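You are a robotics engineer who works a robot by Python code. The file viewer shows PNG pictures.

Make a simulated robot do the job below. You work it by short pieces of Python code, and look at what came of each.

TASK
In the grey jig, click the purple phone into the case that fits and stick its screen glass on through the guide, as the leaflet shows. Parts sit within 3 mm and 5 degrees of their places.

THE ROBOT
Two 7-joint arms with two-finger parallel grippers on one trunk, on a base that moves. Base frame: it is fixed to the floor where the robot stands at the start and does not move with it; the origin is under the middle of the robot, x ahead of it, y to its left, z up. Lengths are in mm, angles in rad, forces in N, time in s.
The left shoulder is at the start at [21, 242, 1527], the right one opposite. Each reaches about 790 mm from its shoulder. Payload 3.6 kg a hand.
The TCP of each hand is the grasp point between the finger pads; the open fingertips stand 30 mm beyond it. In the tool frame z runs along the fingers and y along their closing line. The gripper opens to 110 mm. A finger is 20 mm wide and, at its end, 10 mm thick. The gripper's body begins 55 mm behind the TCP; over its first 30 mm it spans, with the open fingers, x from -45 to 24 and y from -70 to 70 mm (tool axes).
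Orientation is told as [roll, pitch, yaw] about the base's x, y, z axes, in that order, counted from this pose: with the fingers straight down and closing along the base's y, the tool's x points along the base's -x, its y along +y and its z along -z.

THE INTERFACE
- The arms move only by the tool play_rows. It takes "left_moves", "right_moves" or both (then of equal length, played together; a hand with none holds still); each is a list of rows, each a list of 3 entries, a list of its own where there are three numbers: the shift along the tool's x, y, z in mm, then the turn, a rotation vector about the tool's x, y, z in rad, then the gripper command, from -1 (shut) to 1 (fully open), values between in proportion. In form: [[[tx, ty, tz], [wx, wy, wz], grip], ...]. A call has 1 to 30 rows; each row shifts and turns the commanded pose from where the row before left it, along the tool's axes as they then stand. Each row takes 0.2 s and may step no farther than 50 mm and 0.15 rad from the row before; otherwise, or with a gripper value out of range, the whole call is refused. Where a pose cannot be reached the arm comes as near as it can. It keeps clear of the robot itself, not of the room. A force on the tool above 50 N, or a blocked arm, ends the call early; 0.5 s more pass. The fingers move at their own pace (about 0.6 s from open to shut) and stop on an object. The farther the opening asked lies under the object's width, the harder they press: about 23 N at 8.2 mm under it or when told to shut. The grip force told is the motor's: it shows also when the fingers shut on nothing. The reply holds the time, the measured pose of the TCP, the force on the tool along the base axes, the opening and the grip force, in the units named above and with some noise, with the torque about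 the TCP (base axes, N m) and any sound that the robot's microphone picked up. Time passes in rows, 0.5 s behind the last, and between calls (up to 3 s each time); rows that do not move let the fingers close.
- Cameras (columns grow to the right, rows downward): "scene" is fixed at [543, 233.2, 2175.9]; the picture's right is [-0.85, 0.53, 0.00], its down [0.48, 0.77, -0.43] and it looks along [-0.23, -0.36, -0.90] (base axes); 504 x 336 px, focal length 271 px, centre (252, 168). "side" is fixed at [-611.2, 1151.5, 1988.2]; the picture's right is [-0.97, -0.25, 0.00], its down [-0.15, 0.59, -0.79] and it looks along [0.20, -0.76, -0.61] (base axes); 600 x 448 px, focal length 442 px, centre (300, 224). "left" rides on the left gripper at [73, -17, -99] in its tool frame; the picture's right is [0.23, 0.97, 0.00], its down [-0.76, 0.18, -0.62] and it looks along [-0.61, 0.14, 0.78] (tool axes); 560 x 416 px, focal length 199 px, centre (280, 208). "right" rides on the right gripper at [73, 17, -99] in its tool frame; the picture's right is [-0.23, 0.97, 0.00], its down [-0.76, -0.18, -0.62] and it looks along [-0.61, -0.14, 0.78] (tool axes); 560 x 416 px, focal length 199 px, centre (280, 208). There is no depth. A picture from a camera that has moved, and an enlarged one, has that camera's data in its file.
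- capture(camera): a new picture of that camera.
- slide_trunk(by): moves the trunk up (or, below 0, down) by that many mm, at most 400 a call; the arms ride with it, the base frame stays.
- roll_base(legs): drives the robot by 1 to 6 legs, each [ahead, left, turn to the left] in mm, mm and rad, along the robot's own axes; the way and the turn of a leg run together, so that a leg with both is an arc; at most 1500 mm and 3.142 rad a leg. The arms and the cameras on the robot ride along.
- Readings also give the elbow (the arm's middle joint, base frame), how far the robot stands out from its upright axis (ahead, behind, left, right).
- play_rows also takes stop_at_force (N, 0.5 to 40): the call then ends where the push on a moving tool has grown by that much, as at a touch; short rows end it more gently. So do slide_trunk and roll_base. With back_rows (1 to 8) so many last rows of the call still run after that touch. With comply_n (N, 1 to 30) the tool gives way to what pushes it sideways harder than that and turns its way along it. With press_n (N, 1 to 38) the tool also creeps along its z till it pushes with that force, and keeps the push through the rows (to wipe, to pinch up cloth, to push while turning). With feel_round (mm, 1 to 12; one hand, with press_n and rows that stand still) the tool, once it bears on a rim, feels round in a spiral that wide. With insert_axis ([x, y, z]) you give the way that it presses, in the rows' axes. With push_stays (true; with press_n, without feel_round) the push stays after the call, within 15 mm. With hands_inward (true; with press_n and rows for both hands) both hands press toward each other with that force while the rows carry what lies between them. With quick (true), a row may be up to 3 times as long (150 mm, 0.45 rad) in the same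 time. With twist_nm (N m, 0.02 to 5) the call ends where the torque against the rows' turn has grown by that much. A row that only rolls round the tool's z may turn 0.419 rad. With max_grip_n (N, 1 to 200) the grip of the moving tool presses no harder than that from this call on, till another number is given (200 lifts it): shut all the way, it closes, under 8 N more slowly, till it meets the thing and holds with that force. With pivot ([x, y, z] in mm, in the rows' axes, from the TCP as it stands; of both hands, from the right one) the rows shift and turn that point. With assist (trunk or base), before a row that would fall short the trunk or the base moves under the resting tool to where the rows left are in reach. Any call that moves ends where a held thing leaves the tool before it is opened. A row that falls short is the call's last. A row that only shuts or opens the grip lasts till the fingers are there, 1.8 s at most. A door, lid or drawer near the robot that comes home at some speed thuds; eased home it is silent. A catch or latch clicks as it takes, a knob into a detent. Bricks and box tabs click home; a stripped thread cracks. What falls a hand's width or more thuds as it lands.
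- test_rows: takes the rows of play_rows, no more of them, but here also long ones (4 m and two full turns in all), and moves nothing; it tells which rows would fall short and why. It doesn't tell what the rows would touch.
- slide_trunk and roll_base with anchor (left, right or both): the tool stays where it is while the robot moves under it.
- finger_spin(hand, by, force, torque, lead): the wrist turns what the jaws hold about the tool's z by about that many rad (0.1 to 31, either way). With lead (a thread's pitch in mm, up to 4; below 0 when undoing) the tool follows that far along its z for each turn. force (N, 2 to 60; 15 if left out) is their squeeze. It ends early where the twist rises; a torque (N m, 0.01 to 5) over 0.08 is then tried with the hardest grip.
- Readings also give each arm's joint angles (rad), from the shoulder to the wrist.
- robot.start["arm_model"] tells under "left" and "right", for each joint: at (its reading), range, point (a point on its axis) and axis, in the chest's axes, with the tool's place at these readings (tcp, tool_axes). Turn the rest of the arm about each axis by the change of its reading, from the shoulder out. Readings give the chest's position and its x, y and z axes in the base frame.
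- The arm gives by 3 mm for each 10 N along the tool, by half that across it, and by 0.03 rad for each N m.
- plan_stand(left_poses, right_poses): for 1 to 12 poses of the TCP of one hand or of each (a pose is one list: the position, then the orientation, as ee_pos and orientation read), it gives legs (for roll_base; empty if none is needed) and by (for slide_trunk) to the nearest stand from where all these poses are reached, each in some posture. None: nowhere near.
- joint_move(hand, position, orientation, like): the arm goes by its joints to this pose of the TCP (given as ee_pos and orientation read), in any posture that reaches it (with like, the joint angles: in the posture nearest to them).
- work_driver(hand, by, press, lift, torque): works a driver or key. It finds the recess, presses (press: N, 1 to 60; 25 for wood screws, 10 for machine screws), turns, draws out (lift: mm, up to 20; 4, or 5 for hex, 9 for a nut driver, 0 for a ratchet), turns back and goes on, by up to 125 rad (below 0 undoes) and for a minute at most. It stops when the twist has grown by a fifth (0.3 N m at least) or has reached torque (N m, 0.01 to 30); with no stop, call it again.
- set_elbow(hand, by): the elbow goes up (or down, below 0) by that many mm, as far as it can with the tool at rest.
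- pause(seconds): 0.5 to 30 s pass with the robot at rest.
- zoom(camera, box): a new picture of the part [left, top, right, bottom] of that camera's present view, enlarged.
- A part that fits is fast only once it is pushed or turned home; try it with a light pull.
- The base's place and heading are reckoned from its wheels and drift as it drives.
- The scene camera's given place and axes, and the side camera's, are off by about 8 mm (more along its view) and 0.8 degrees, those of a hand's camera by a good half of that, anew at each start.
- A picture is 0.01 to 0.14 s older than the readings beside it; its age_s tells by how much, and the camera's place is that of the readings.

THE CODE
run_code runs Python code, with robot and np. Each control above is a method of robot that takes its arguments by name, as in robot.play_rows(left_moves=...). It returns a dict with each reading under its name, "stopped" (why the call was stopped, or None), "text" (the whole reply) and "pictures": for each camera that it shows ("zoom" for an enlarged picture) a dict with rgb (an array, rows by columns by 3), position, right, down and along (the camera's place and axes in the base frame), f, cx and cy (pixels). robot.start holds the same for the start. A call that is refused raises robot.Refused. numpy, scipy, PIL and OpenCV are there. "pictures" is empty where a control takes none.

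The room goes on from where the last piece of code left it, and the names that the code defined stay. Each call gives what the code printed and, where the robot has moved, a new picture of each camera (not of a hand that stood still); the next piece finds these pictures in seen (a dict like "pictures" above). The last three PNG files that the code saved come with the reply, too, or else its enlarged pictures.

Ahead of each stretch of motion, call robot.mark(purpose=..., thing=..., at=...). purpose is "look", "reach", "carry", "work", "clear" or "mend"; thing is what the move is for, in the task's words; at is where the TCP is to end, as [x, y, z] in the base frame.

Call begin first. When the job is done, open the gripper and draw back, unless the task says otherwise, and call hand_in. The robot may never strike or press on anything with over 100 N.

Request:
begin()

```text
The code runs in /workdir/runs/start0.
time: 0.0
left_ee_pos: [405.8, 74.3, 1141.2]
left_orientation: [0.001, -0.001, 0.0]
left_contact_force: [-0.6, 0.6, -1.2]
left_wrist_torque: [-0.01, 0.0, 0.02]
left_opening: 109.8
left_finger_force: 0.0
left_joint angles: [0.377, -0.093, -0.449, 1.592, 1.138, -2.583, 1.536]
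left_elbow: [161.5, 199.1, 1250.5]
right_ee_pos: [416.8, -386.4, 1136.8]
right_orientation: [0.0, 0.0, -0.001]
right_contact_force: [-0.9, 0.7, -0.6]
right_wrist_torque: [0.02, 0.01, -0.04]
right_opening: 110.1
right_finger_force: 0.0
right_joint angles: [0.75, 1.016, -1.061, 1.567, 1.648, -1.62, 0.969]
right_elbow: [156.5, -493.8, 1398.7]
trunk travel left (down, up): [-640.0, 123.0]
robot x, y, heading: [-0.4, 0.4, -0.004]
stands out: [476.0, 270.0, 300.0, 566.0]
chest position: [1.1, 1.2, 1526.9]
chest axes: [[1.0, 0.0, -0.0039], [0.0, 1.0, 0.0002], [0.0039, -0.0002, 1.0]]
at 0 s; pictures: scene, right, left, side
```

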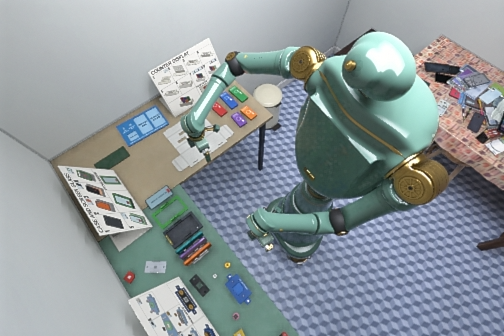

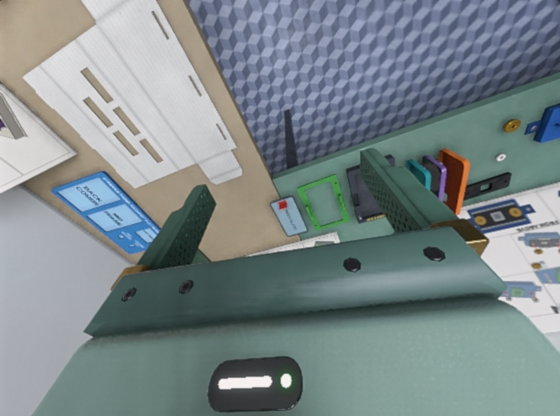

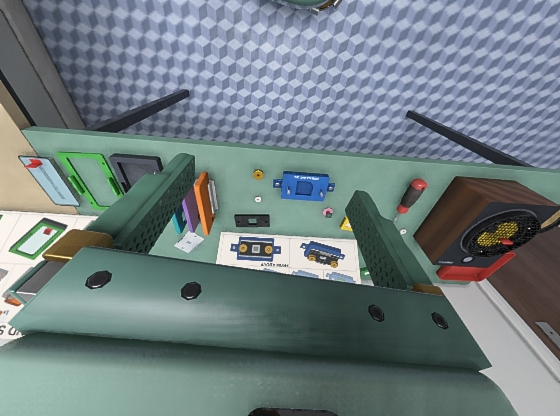

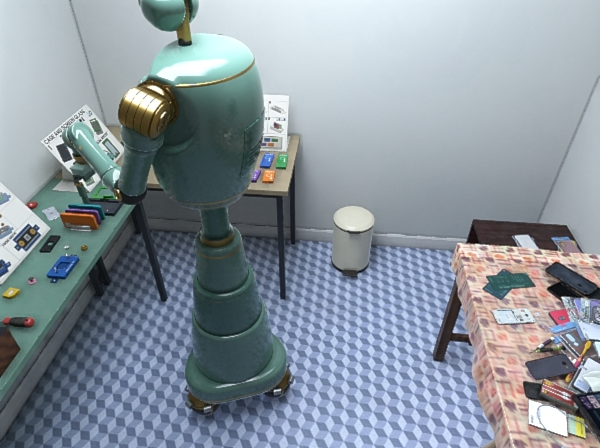

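```python
import json
print({k:(type(v)) for k,v in robot.start.items()})
print(robot.start['arm_model'])
from PIL import Image
def save(pic,name,scale=1):
    im=Image.fromarray(np.asarray(pic['rgb']).astype(np.uint8))
    if scale!=1: im=im.resize((int(im.width*scale),int(im.height*scale)),Image.LANCZOS)
    im.save(name)
z1=robot.zoom(camera='scene',box=[50,155,160,255])
z2=robot.zoom(camera='scene',box=[135,175,225,275])
z3=robot.zoom(camera='side',box=[30,95,150,245])
for z in (z1,z2,z3):
    p=z['pictures']['zoom']; print(p['rgb'].shape,{k:v for k,v in p.items() if k!='rgb'})
```

```text
{'stopped': <class 'NoneType'>, 'text': <class 'str'>, 'time': <class 'float'>, 'left_ee_pos': <class 'list'>, 'left_orientation': <class 'list'>, 'left_contact_force': <class 'list'>, 'left_wrist_torque': <class 'list'>, 'left_opening': <class 'float'>, 'left_finger_force': <class 'float'>, 'left_joint angles': <class 'list'>, 'left_elbow': <class 'list'>, 'right_ee_pos': <class 'list'>, 'right_orientation': <class 'list'>, 'right_contact_force': <class 'list'>, 'right_wrist_torque': <class 'list'>, 'right_opening': <class 'float'>, 'right_finger_force': <class 'float'>, 'right_joint angles': <class 'list'>, 'right_elbow': <class 'list'>, 'trunk travel left (down, up)': <class 'list'>, 'robot x, y, heading': <class 'list'>, 'stands out': <class 'list'>, 'chest position': <class 'list'>, 'chest axes': <class 'list'>, 'pictures': <class 'dict'>, 'arm_model': <class 'dict'>}
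{'left': {'at': [0.37664, -0.09268, -0.44907, 1.59209, 1.13778, -2.58344, 1.53572], 'range': [[-1.15192, 2.96706], [-0.40143, 2.56563], [-2.56563, 2.56563], [0.03491, 2.51327], [-2.86234, 2.86234], [-2.86234, 2.86234], [-3.00197, 3.00197]], 'point': [[19.5, 174.0, 0.2], [19.5, 242.0, 0.2], [53.8, 233.3, -86.4], [157.8, 200.5, -277.9], [244.1, 157.8, -268.8], [403.7, 73.6, -192.7], [403.9, 73.6, -247.7]], 'axis': [[0.0, -1.0, 0.0002], [0.9298, 0.0001, 0.3681], [-0.3665, 0.0927, 0.9258], [-0.4344, -0.897, -0.0822], [-0.8148, 0.4302, -0.3887], [-0.8672, -0.0307, 0.497], [-0.0037, -0.0002, 1.0]], 'slides': [False, False, False, False, False, False, False], 'tcp': [404.4, 73.6, -382.7], 'tool_axes': [[-1.0, -0.0002, -0.0036], [-0.0002, 1.0, 0.0002], [0.0037, 0.0002, -1.0]]}, 'right': {'at': [0.75014, 1.01648, -1.06046, 1.56661, 1.64794, -1.61879, 0.96796], 'range': [[-1.15192, 2.96706], [-0.40143, 2.56563], [-2.56563, 2.56563], [0.03491, 2.51327], [-2.86234, 2.86234], [-2.86234, 2.86234], [-3.00197, 3.00197]], 'point': [[19.5, -173.4, 0.3], [19.5, -241.4, 0.3], [53.1, -321.0, -35.7], [156.6, -493.4, -125.8], [246.7, -476.2, -156.5], [416.1, -387.0, -197.8], [416.3, -387.0, -252.8]], 'axis': [[0.0, -1.0, 0.0002], [-0.7313, -0.0001, -0.6821], [0.359, -0.8504, -0.3847], [0.3548, -0.2569, 0.8989], [0.8648, 0.4556, -0.2111], [0.7156, -0.4908, -0.497], [0.0039, -0.0008, -1.0]], 'slides': [False, False, False, False, False, False, False], 'tcp': [416.8, -387.1, -387.8], 'tool_axes': [[-1.0, -0.0007, -0.0039], [-0.0007, 1.0, -0.0008], [0.0039, -0.0008, -1.0]]}}
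(336, 504, 3) {'position': array([ 543. ,  233.2, 2175.9]), 'right': array([-0.8487,  0.5289,  0.    ]), 'down': array([ 0.4782,  0.7672, -0.4275]), 'along': array([-0.2261, -0.3628, -0.904 ]), 'f': 910.0, 'cx': 745.9, 'cy': 43.7, 'age_s': 0.022}
(336, 504, 3) {'position': array([ 543. ,  233.2, 2175.9]), 'right': array([-0.8487,  0.5289,  0.    ]), 'down': array([ 0.4782,  0.7672, -0.4275]), 'along': array([-0.2261, -0.3628, -0.904 ]), 'f': 910.0, 'cx': 493.9, 'cy': -23.5, 'age_s': 0.022}
(448, 600, 3) {'position': array([-611.2, 1151.5, 1988.2]), 'right': array([-0.9678, -0.2518,  0.    ]), 'down': array([-0.1543,  0.593 , -0.7903]), 'along': array([ 0.199 , -0.7648, -0.6127]), 'f': 1319.3, 'cx': 896.0, 'cy': 385.3, 'age_s': 0.038}
at 0 s; pictures: 002_zoom.png, 003_zoom.png, 004_zoom.png
```

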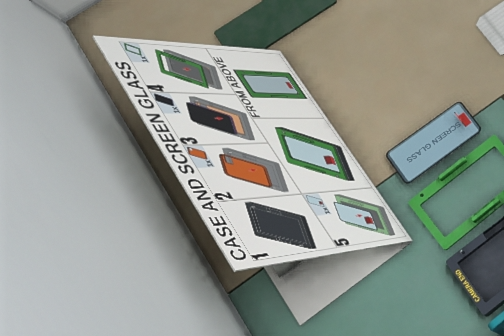

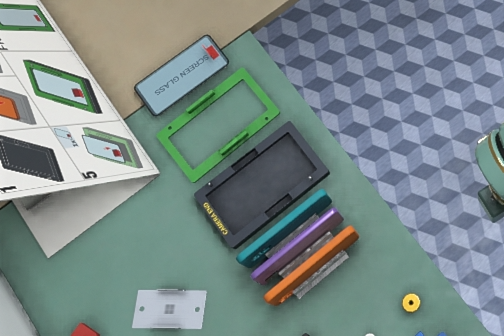

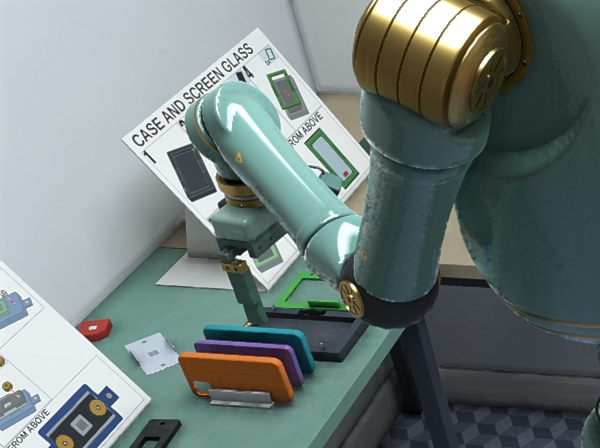

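```python
import cv2
def zoom(cam,box):
    return robot.zoom(camera=cam,box=list(box))['pictures']['zoom']
a=zoom('scene',[55,155,139,211]); b=zoom('scene',[72,185,156,241])
print(a['f'],b['f'])
save(a,'a.png',2);save(b,'b.png',2)
c=zoom('scene',[140,180,224,236]); save(c,'c.png',2)
```

```text
1624.9 1624.9
at 0 s; pictures: a.png, b.png, c.png
```

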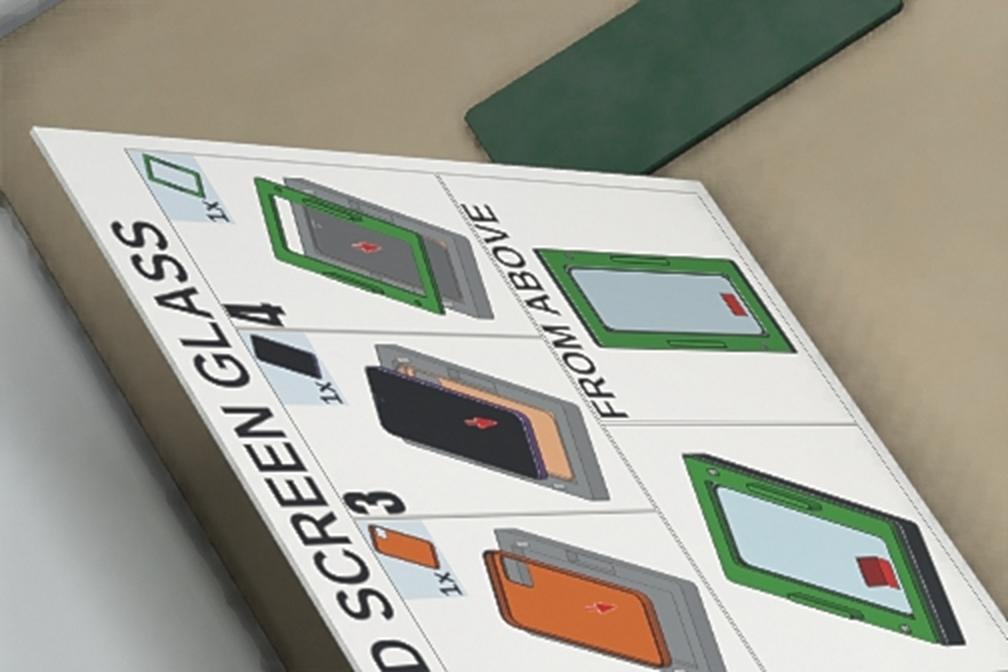

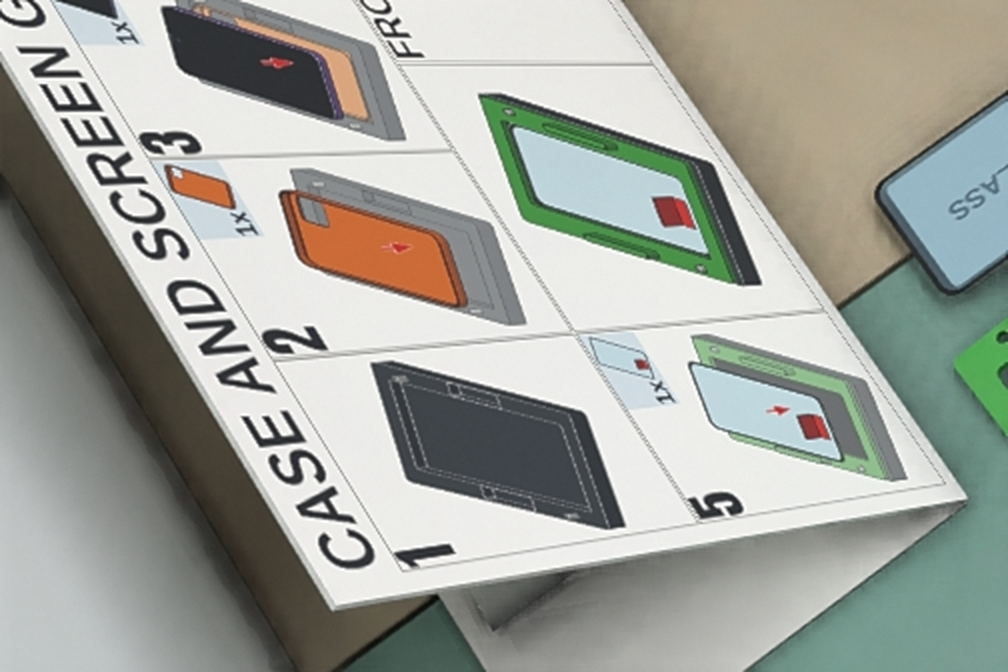

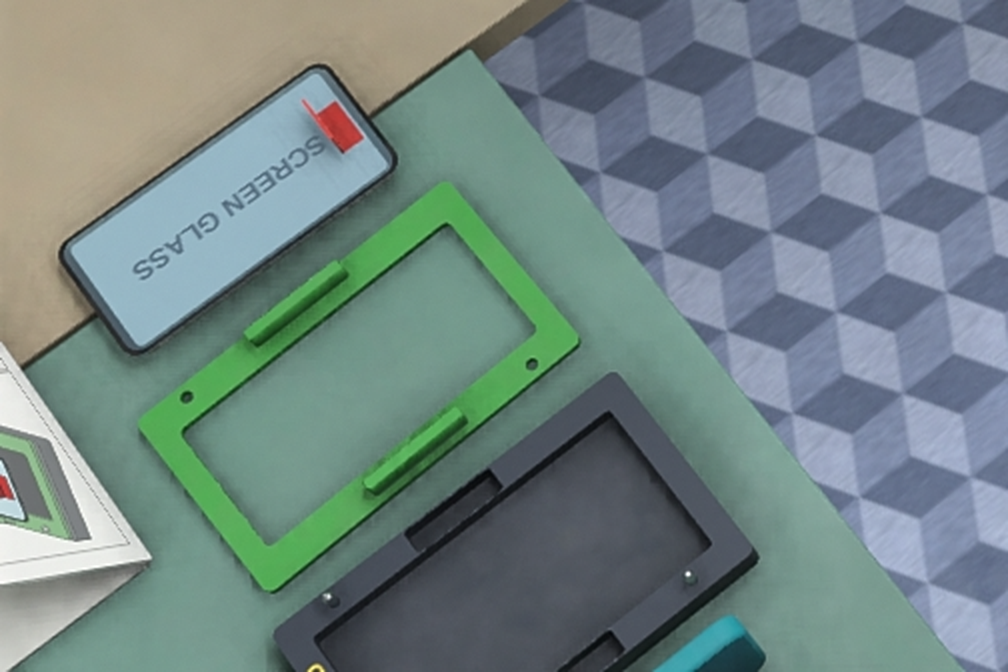

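```python
d=zoom('scene',[150,210,234,266]); save(d,'a.png',2)
e=zoom('side',[40,170,140,245]); save(e,'b.png',2)
f=zoom('left',[0,130,240,290]); save(f,'c.png',2)
```

```text
at 0 s; pictures: a.png, b.png, c.png
```

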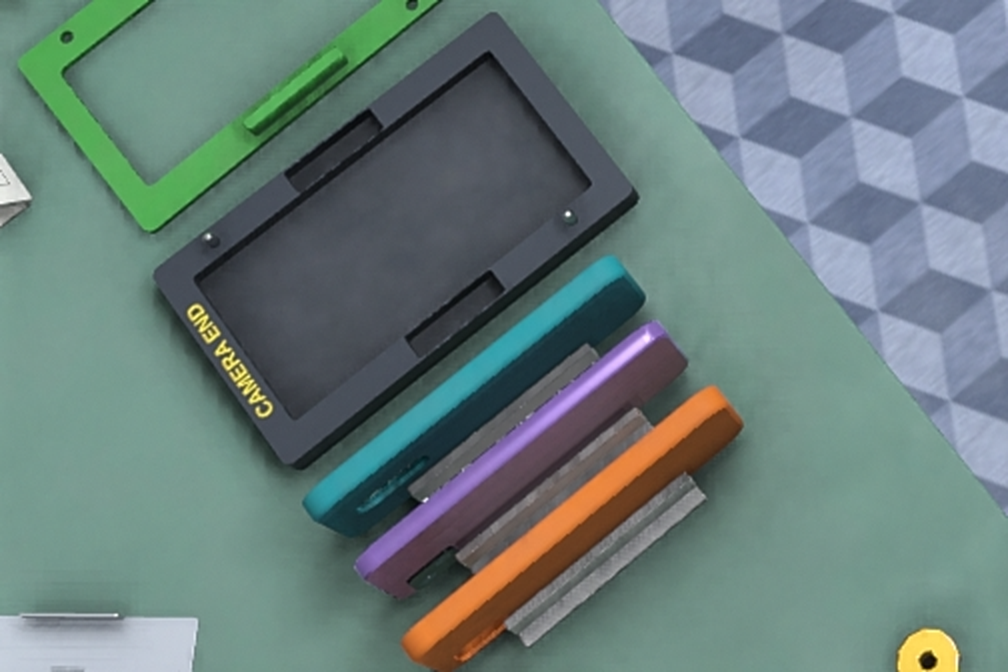

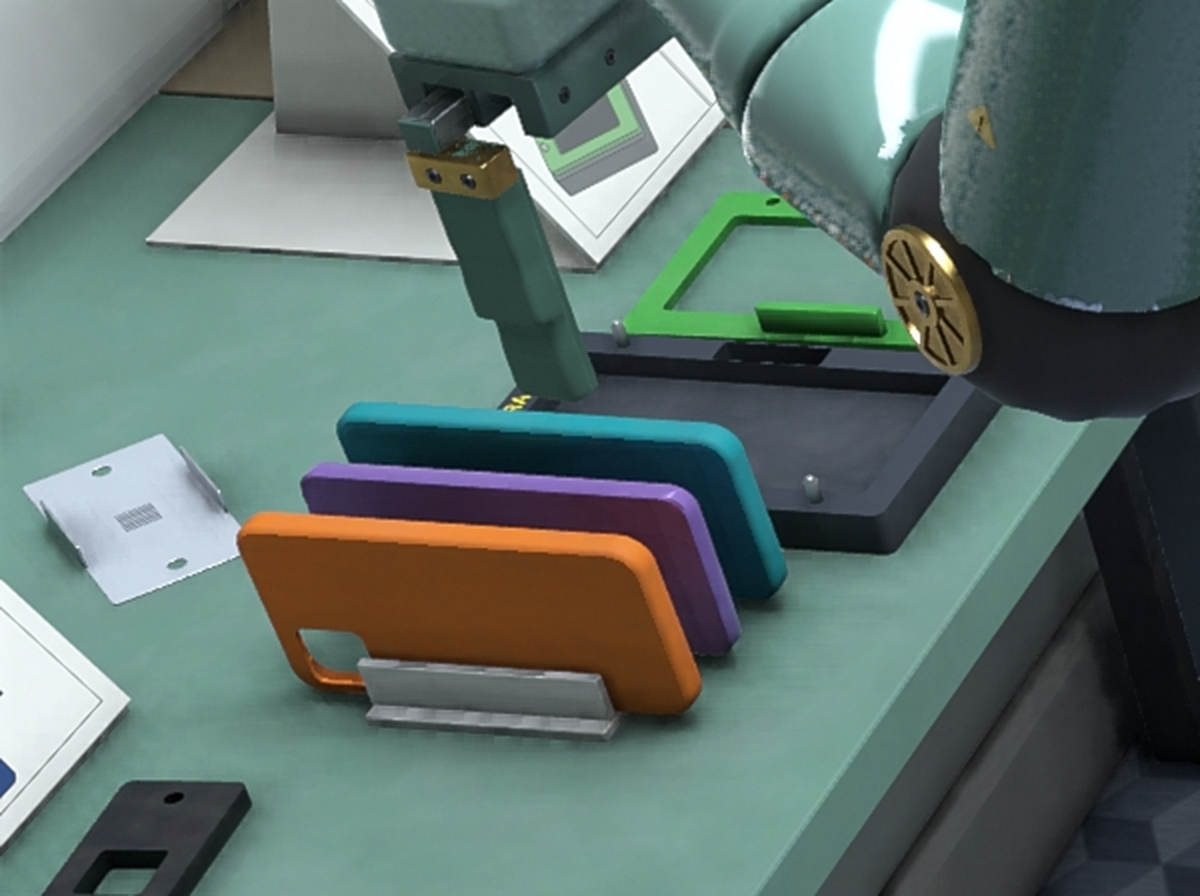

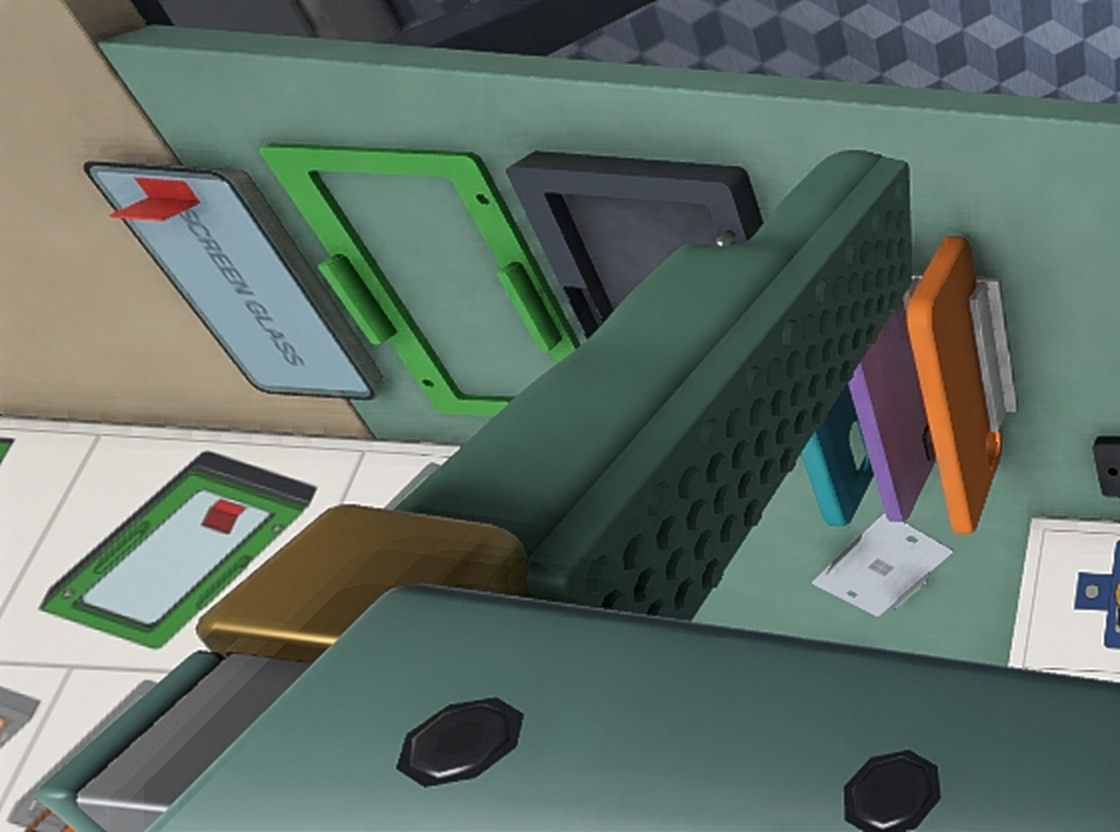

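```python
g=zoom('right',[260,130,400,234]); save(g,'a.png',2)
h=zoom('right',[380,130,500,220]); save(h,'b.png',2)
i=zoom('left',[150,155,243,255]); save(i,'c.png',2)
```

```text
at 0 s; pictures: a.png, b.png, c.png
```

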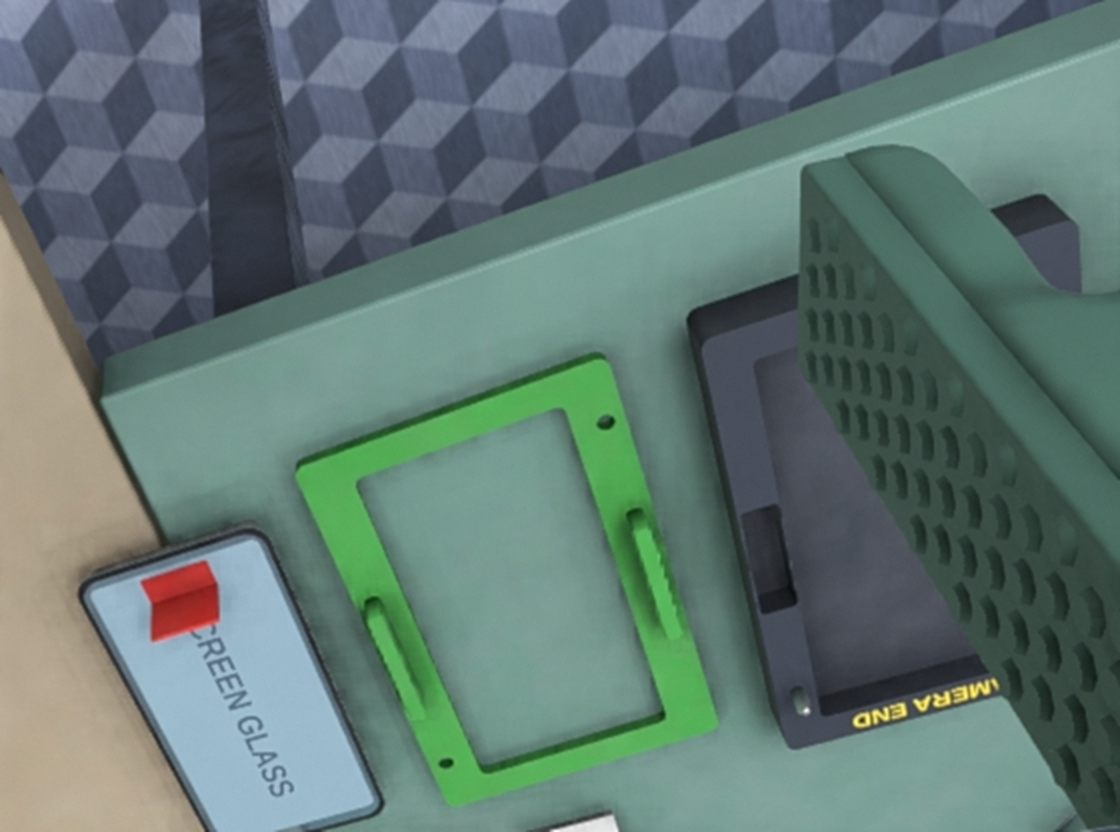

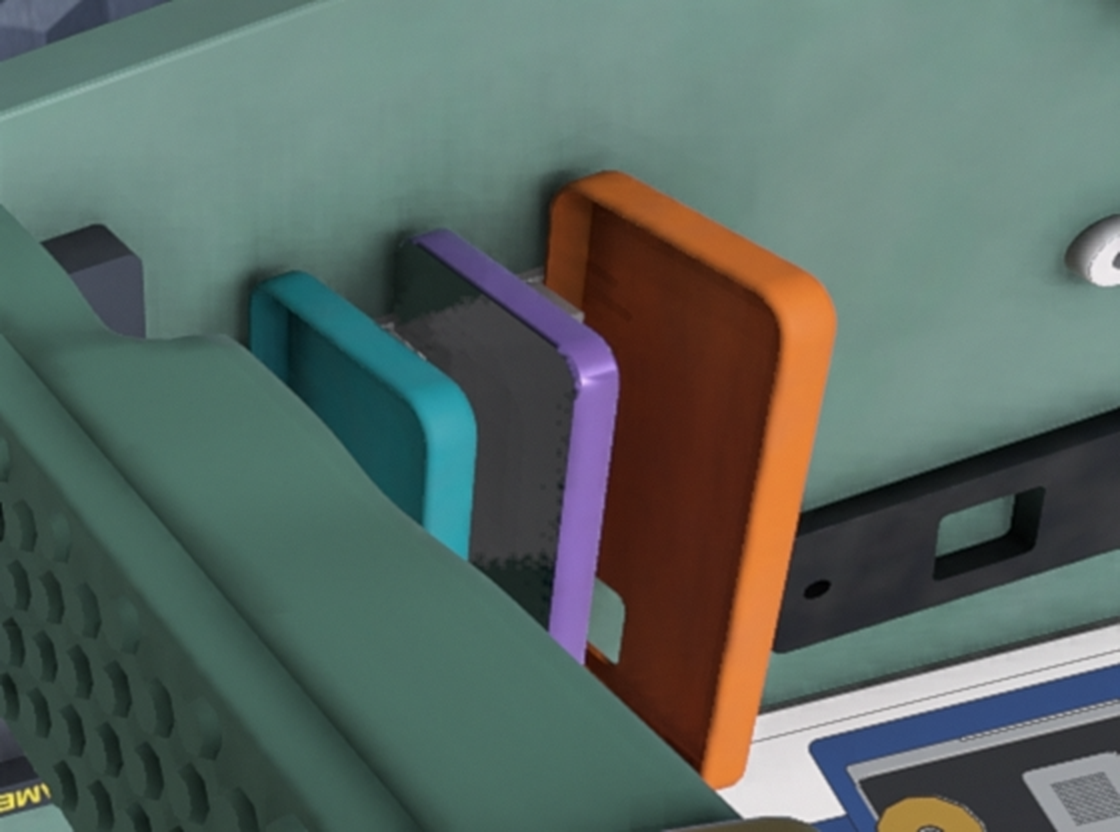

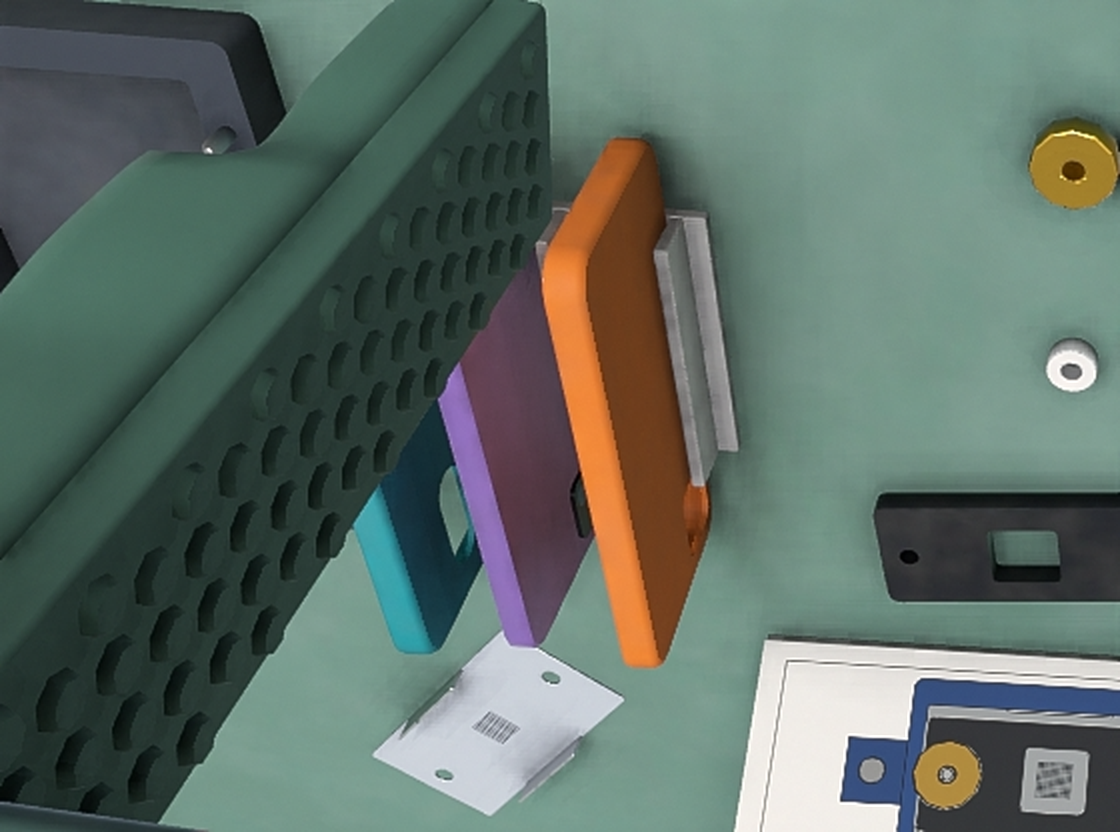

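```python
from scipy.spatial.transform import Rotation as Rot
from scipy.optimize import least_squares
np.set_printoptions(precision=2,suppress=True,linewidth=160)
def ray(p,uv,s=2):
    u,v=uv[0]/s,uv[1]/s
    d=np.array(p['along'])+np.array(p['right'])*(u-p['cx'])/p['f']+np.array(p['down'])*(v-p['cy'])/p['f']
    return np.array(p['position'],float),d/np.linalg.norm(d)
def tri(obs,s=2):
    A=np.zeros((3,3));b=np.zeros(3);rs=[]
    for p,uv in obs:
        o,d=ray(p,uv,s);M=np.eye(3)-np.outer(d,d);A+=M;b+=M@o;rs.append((o,M))
    X=np.linalg.solve(A,b)
    return X,np.array([np.linalg.norm(M@(X-o)) for o,M in rs])
def onz(p,uv,z,s=2):
    o,d=ray(p,uv,s);return o+d*(z-o[2])/d[2]
def proj(p,X,s=1):
    X=np.asarray(X,float)-np.array(p['position'])
    z=X@np.array(p['along'])
    return np.stack([(p['cx']+p['f']*(X@np.array(p['right']))/z)*s,(p['cy']+p['f']*(X@np.array(p['down']))/z)*s],-1)
P0=dict(c=c,d=d,e=e,f=f,g=g,h=h,i=i,a=a,b=b)
print('hole far',tri([(c,(187,397)),(g,(446,763)),(f,(427,383)),(e,(772,201))]))
print('hole far',tri([(g,(446,763)),(f,(427,383))]))
print('hole near',tri([(c,(531,364)),(g,(605,422)),(f,(483,199))]))
print('hole near',tri([(g,(605,422)),(f,(483,199))]))
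print('pin far',tri([(d,(209,238)),(e,(617,325)),(g,(803,708))]))
print('pin near',tri([(d,(568,215)),(e,(811,480)),(i,(210,145))]))
print('table corner',tri([(c,(470,50)),(g,(102,398)),(f,(100,42))]))
for k in P0: print(k,P0[k]['position'],P0[k]['f'])
```

```text
hole far (array([ 760.32, -358.74,  814.95]), array([0.97, 3.44, 2.27, 3.45]))
hole far (array([ 757.25, -359.33,  816.13]), array([2.03, 2.03]))
hole near (array([ 627.59, -294.68,  812.49]), array([1.39, 2.26, 2.03]))
hole near (array([ 625.97, -294.75,  814.24]), array([1.87, 1.87]))
pin far (array([ 742.05, -239.03,  834.9 ]), array([0.7 , 3.69, 3.14]))
pin near (array([ 611.64, -169.32,  836.74]), array([0.47, 2.13, 2.27]))
table corner (array([ 586.87, -444.53,  806.88]), array([1.82, 1.8 , 1.77]))
c [ 543.   233.2 2175.9] 1624.9
d [ 543.   233.2 2175.9] 1624.9
e [-611.2 1151.5 1988.2] 2638.6
f [ 332.    56.5 1240.6] 464.7
g [ 343.5 -369.7 1235. ] 796.7
h [ 343.5 -369.7 1235. ] 920.6
i [ 332.    56.5 1240.6] 828.6
a [ 543.   233.2 2175.9] 1624.9
b [ 543.   233.2 2175.9] 1624.9
at 0 s; pictures: none, as the robot has not moved
```

```python
def mosaic(cam,box,k=6):
    """high-res mosaic of box (orig px) at k times"""
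    base=robot.start['pictures'][cam]; H,W=base['rgb'].shape[:2]
    tw,th=W/k,H/k
    pics=[]
    x=box[0]
    while x<box[2]:
        y=box[1]
        while y<box[3]:
            x0=min(x,W-tw);y0=min(y,H-th)
            pics.append(zoom(cam,[x0,y0,x0+tw,y0+th])); y+=th*0.92
        x+=tw*0.92
    return pics
def sample(pics,X):
    out=np.zeros(X.shape[:2]+(3,),np.uint8); best=np.full(X.shape[:2],-1.0)
    for p in pics:
        uv=proj(p,X); H,W=p['rgb'].shape[:2]
        zz=(X-np.array(p['position']))@np.array(p['along'])
        m=np.minimum(np.minimum(uv[...,0],W-uv[...,0]),np.minimum(uv[...,1],H-uv[...,1]))
        ok=(m>0.5)&(zz>0)
        sc=np.where(ok,p['f']*1000+m,-2)
        im=cv2.remap(np.asarray(p['rgb']).astype(np.uint8),(uv[...,0]-0.5).astype(np.float32),(uv[...,1]-0.5).astype(np.float32),cv2.INTER_CUBIC)
        w=sc>best; out[w]=im[w]; best[w]=sc[w]
    return out
def ortho(pics,xr,yr,z,s,grid=50):
    # picture: up=+x, left=+y
    xs=xr[1]-(np.arange(int((xr[1]-xr[0])*s))+.5)/s; ys=yr[1]-(np.arange(int((yr[1]-yr[0])*s))+.5)/s
    X=np.stack(np.broadcast_arrays(xs[:,None],ys[None,:],z),-1).astype(float)
    im=sample(pics,X).copy()
    if grid:
        for x in np.arange(np.ceil(xr[0]/grid)*grid,xr[1],grid):
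            r=int((xr[1]-x)*s); cv2.line(im,(0,r),(8,r),(255,255,0),1); cv2.putText(im,str(int(x)),(10,r+4),0,0.4,(255,255,0),1)
        for y in np.arange(np.ceil(yr[0]/grid)*grid,yr[1],grid):
            cc=int((yr[1]-y)*s); cv2.line(im,(cc,0),(cc,8),(255,255,0),1); cv2.putText(im,str(int(y)),(cc-15,22),0,0.4,(255,255,0),1)
    return im
sc0=robot.start['pictures']['scene']
SM=mosaic('scene',[50,150,235,290])
print(len(SM))
Image.fromarray(ortho([sc0]+SM,(-300,1200),(-1100,600),808,0.65,100)).save('a.png')
Image.fromarray(ortho([sc0]+SM,(560,900),(-520,0),812,2.2,50)).save('b.png')
# leaflet
src=np.float32([[55+33/12,155+127/12],[72+333/12,185+610/12],[72+967/12,185+500/12],[55+700/12,155+182/12]])
W,H=1200,860
dst=np.float32([[W,0],[0,0],[0,H],[W,H]])
Hm=cv2.getPerspectiveTransform(dst,src)
uu,vv=np.meshgrid(np.arange(W)+.5,np.arange(H)+.5)
q=np.stack([uu,vv,np.ones_like(uu)],-1)@Hm.T; q=q[...,:2]/q[...,2:]
X=np.array(sc0['position'])+1000*(np.array(sc0['along'])+np.array(sc0['right'])*((q[...,0:1]-252)/sc0['f'])+np.array(sc0['down'])*((q[...,1:2]-168)/sc0['f']))
Image.fromarray(sample([sc0]+SM,X)).save('c.png')
```

```text
9
at 0 s; pictures: a.png, b.png, c.png
```

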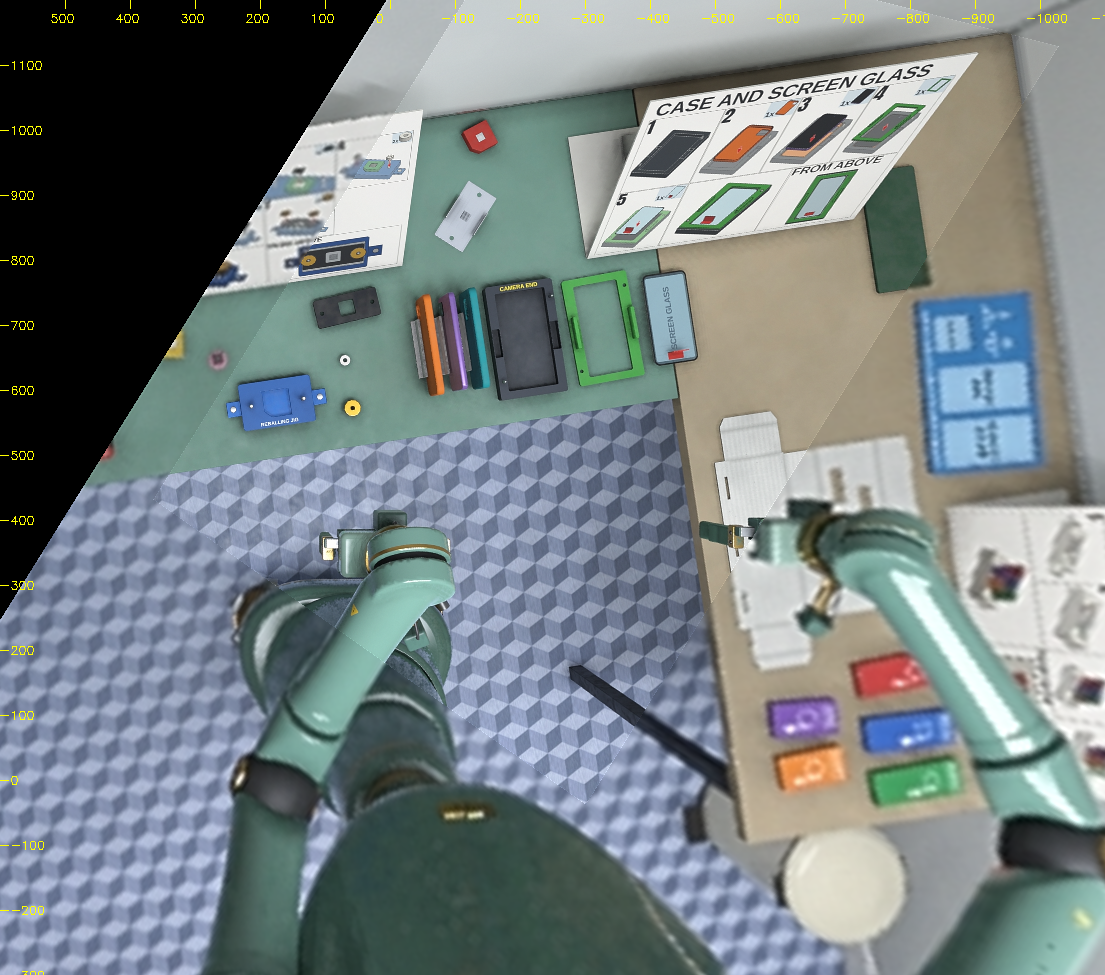

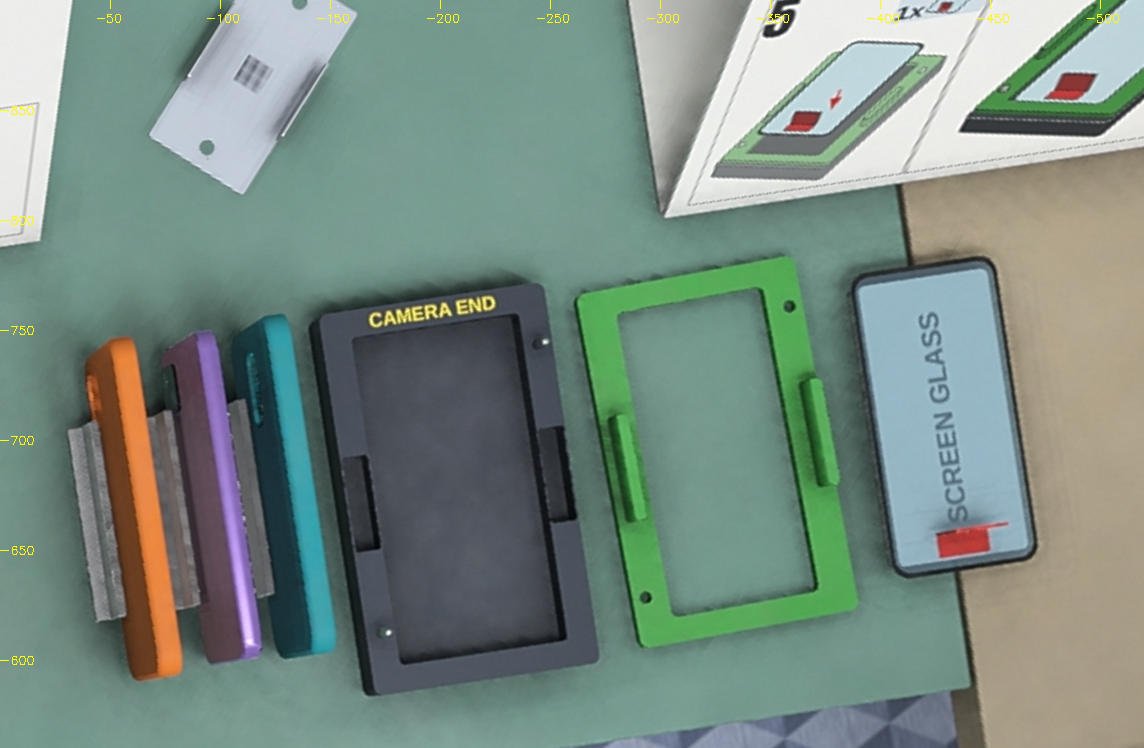

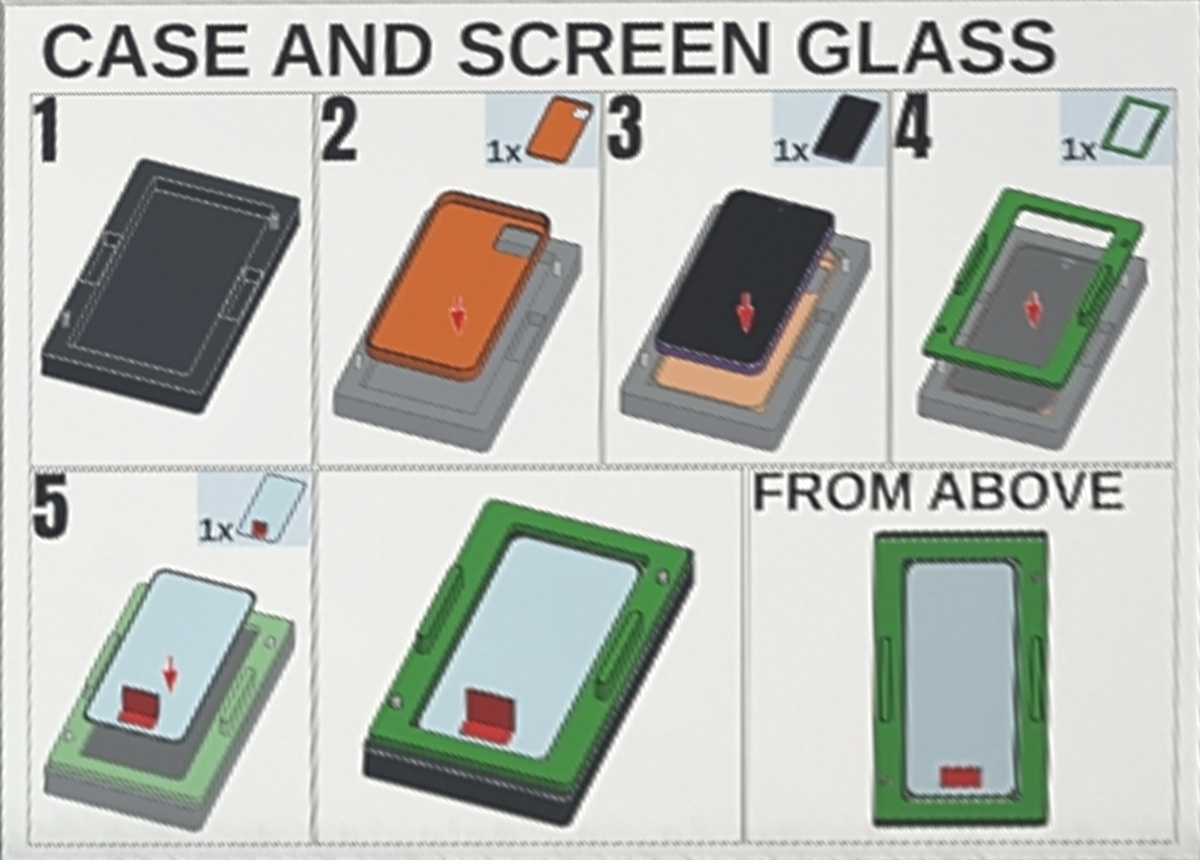

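```python
for k in range(3):
    r=robot.capture(camera='left')
    p=r['pictures']['left']
    print({kk:v for kk,v in r.items() if kk not in('pictures',)} if k==0 else '')
    print(p['position'],np.array(p['right'])*1000,np.array(p['along'])*1000,p['f'],p['cx'],p['cy'])
for cam in ['left','right']:
    p=robot.start['pictures'][cam]; print(cam,p['position'],np.array(p['right'])*1000,np.array(p['down'])*1000,np.array(p['along'])*1000,p['f'])
print([m for m in dir(robot) if not m.startswith('_')])
LM=mosaic('left',[0,100,560,416],k=3); RM=mosaic('right',[60,110,560,350],k=3)
def view(pics,box,s,base):
    uu,vv=np.meshgrid(box[0]+(np.arange(int((box[2]-box[0])*s))+.5)/s,box[1]+(np.arange(int((box[3]-box[1])*s))+.5)/s)
    X=np.array(base['position'])+1000*(np.array(base['along'])+np.array(base['right'])*((uu[...,None]-base['cx'])/base['f'])+np.array(base['down'])*((vv[...,None]-base['cy'])/base['f']))
    im=sample(pics,X)
    p=dict(base); p.update(rgb=im,f=base['f']*s,cx=(base['cx']-box[0])*s,cy=(base['cy']-box[1])*s)
    return p
vl=view(LM,[20,130,480,330],3,robot.start['pictures']['left']); save(vl,'a.png')
vr=view(RM,[80,130,520,330],3,robot.start['pictures']['right']); save(vr,'b.png')
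s1=zoom('side',[55,150,115,210]); save(s1,'c.png',2)
```

```text
{'stopped': None, 'text': 'taken', 'taken': ''}
[ 332.    56.5 1240.6] [-228.5  973.6   -0.1] [ 607.3  142.3 -781.6] 199.2 280.0 208.0

[ 332.    56.5 1240.6] [-228.5  973.6   -0.1] [ 607.3  142.3 -781.6] 199.2 280.0 208.0

[ 332.    56.5 1240.6] [-228.5  973.6   -0.1] [ 607.3  142.3 -781.6] 199.2 280.0 208.0
left [ 332.    56.5 1240.6] [-228.5  973.6   -0.1] [760.9 178.7 623.8] [ 607.3  142.3 -781.6] 199.2
right [ 343.5 -369.7 1235. ] [226.5 974.   -0.5] [ 761.8 -176.9  623.1] [ 606.9 -141.5 -782.1] 199.2
['Refused', 'start']
at 0 s; pictures: a.png, b.png, c.png
```

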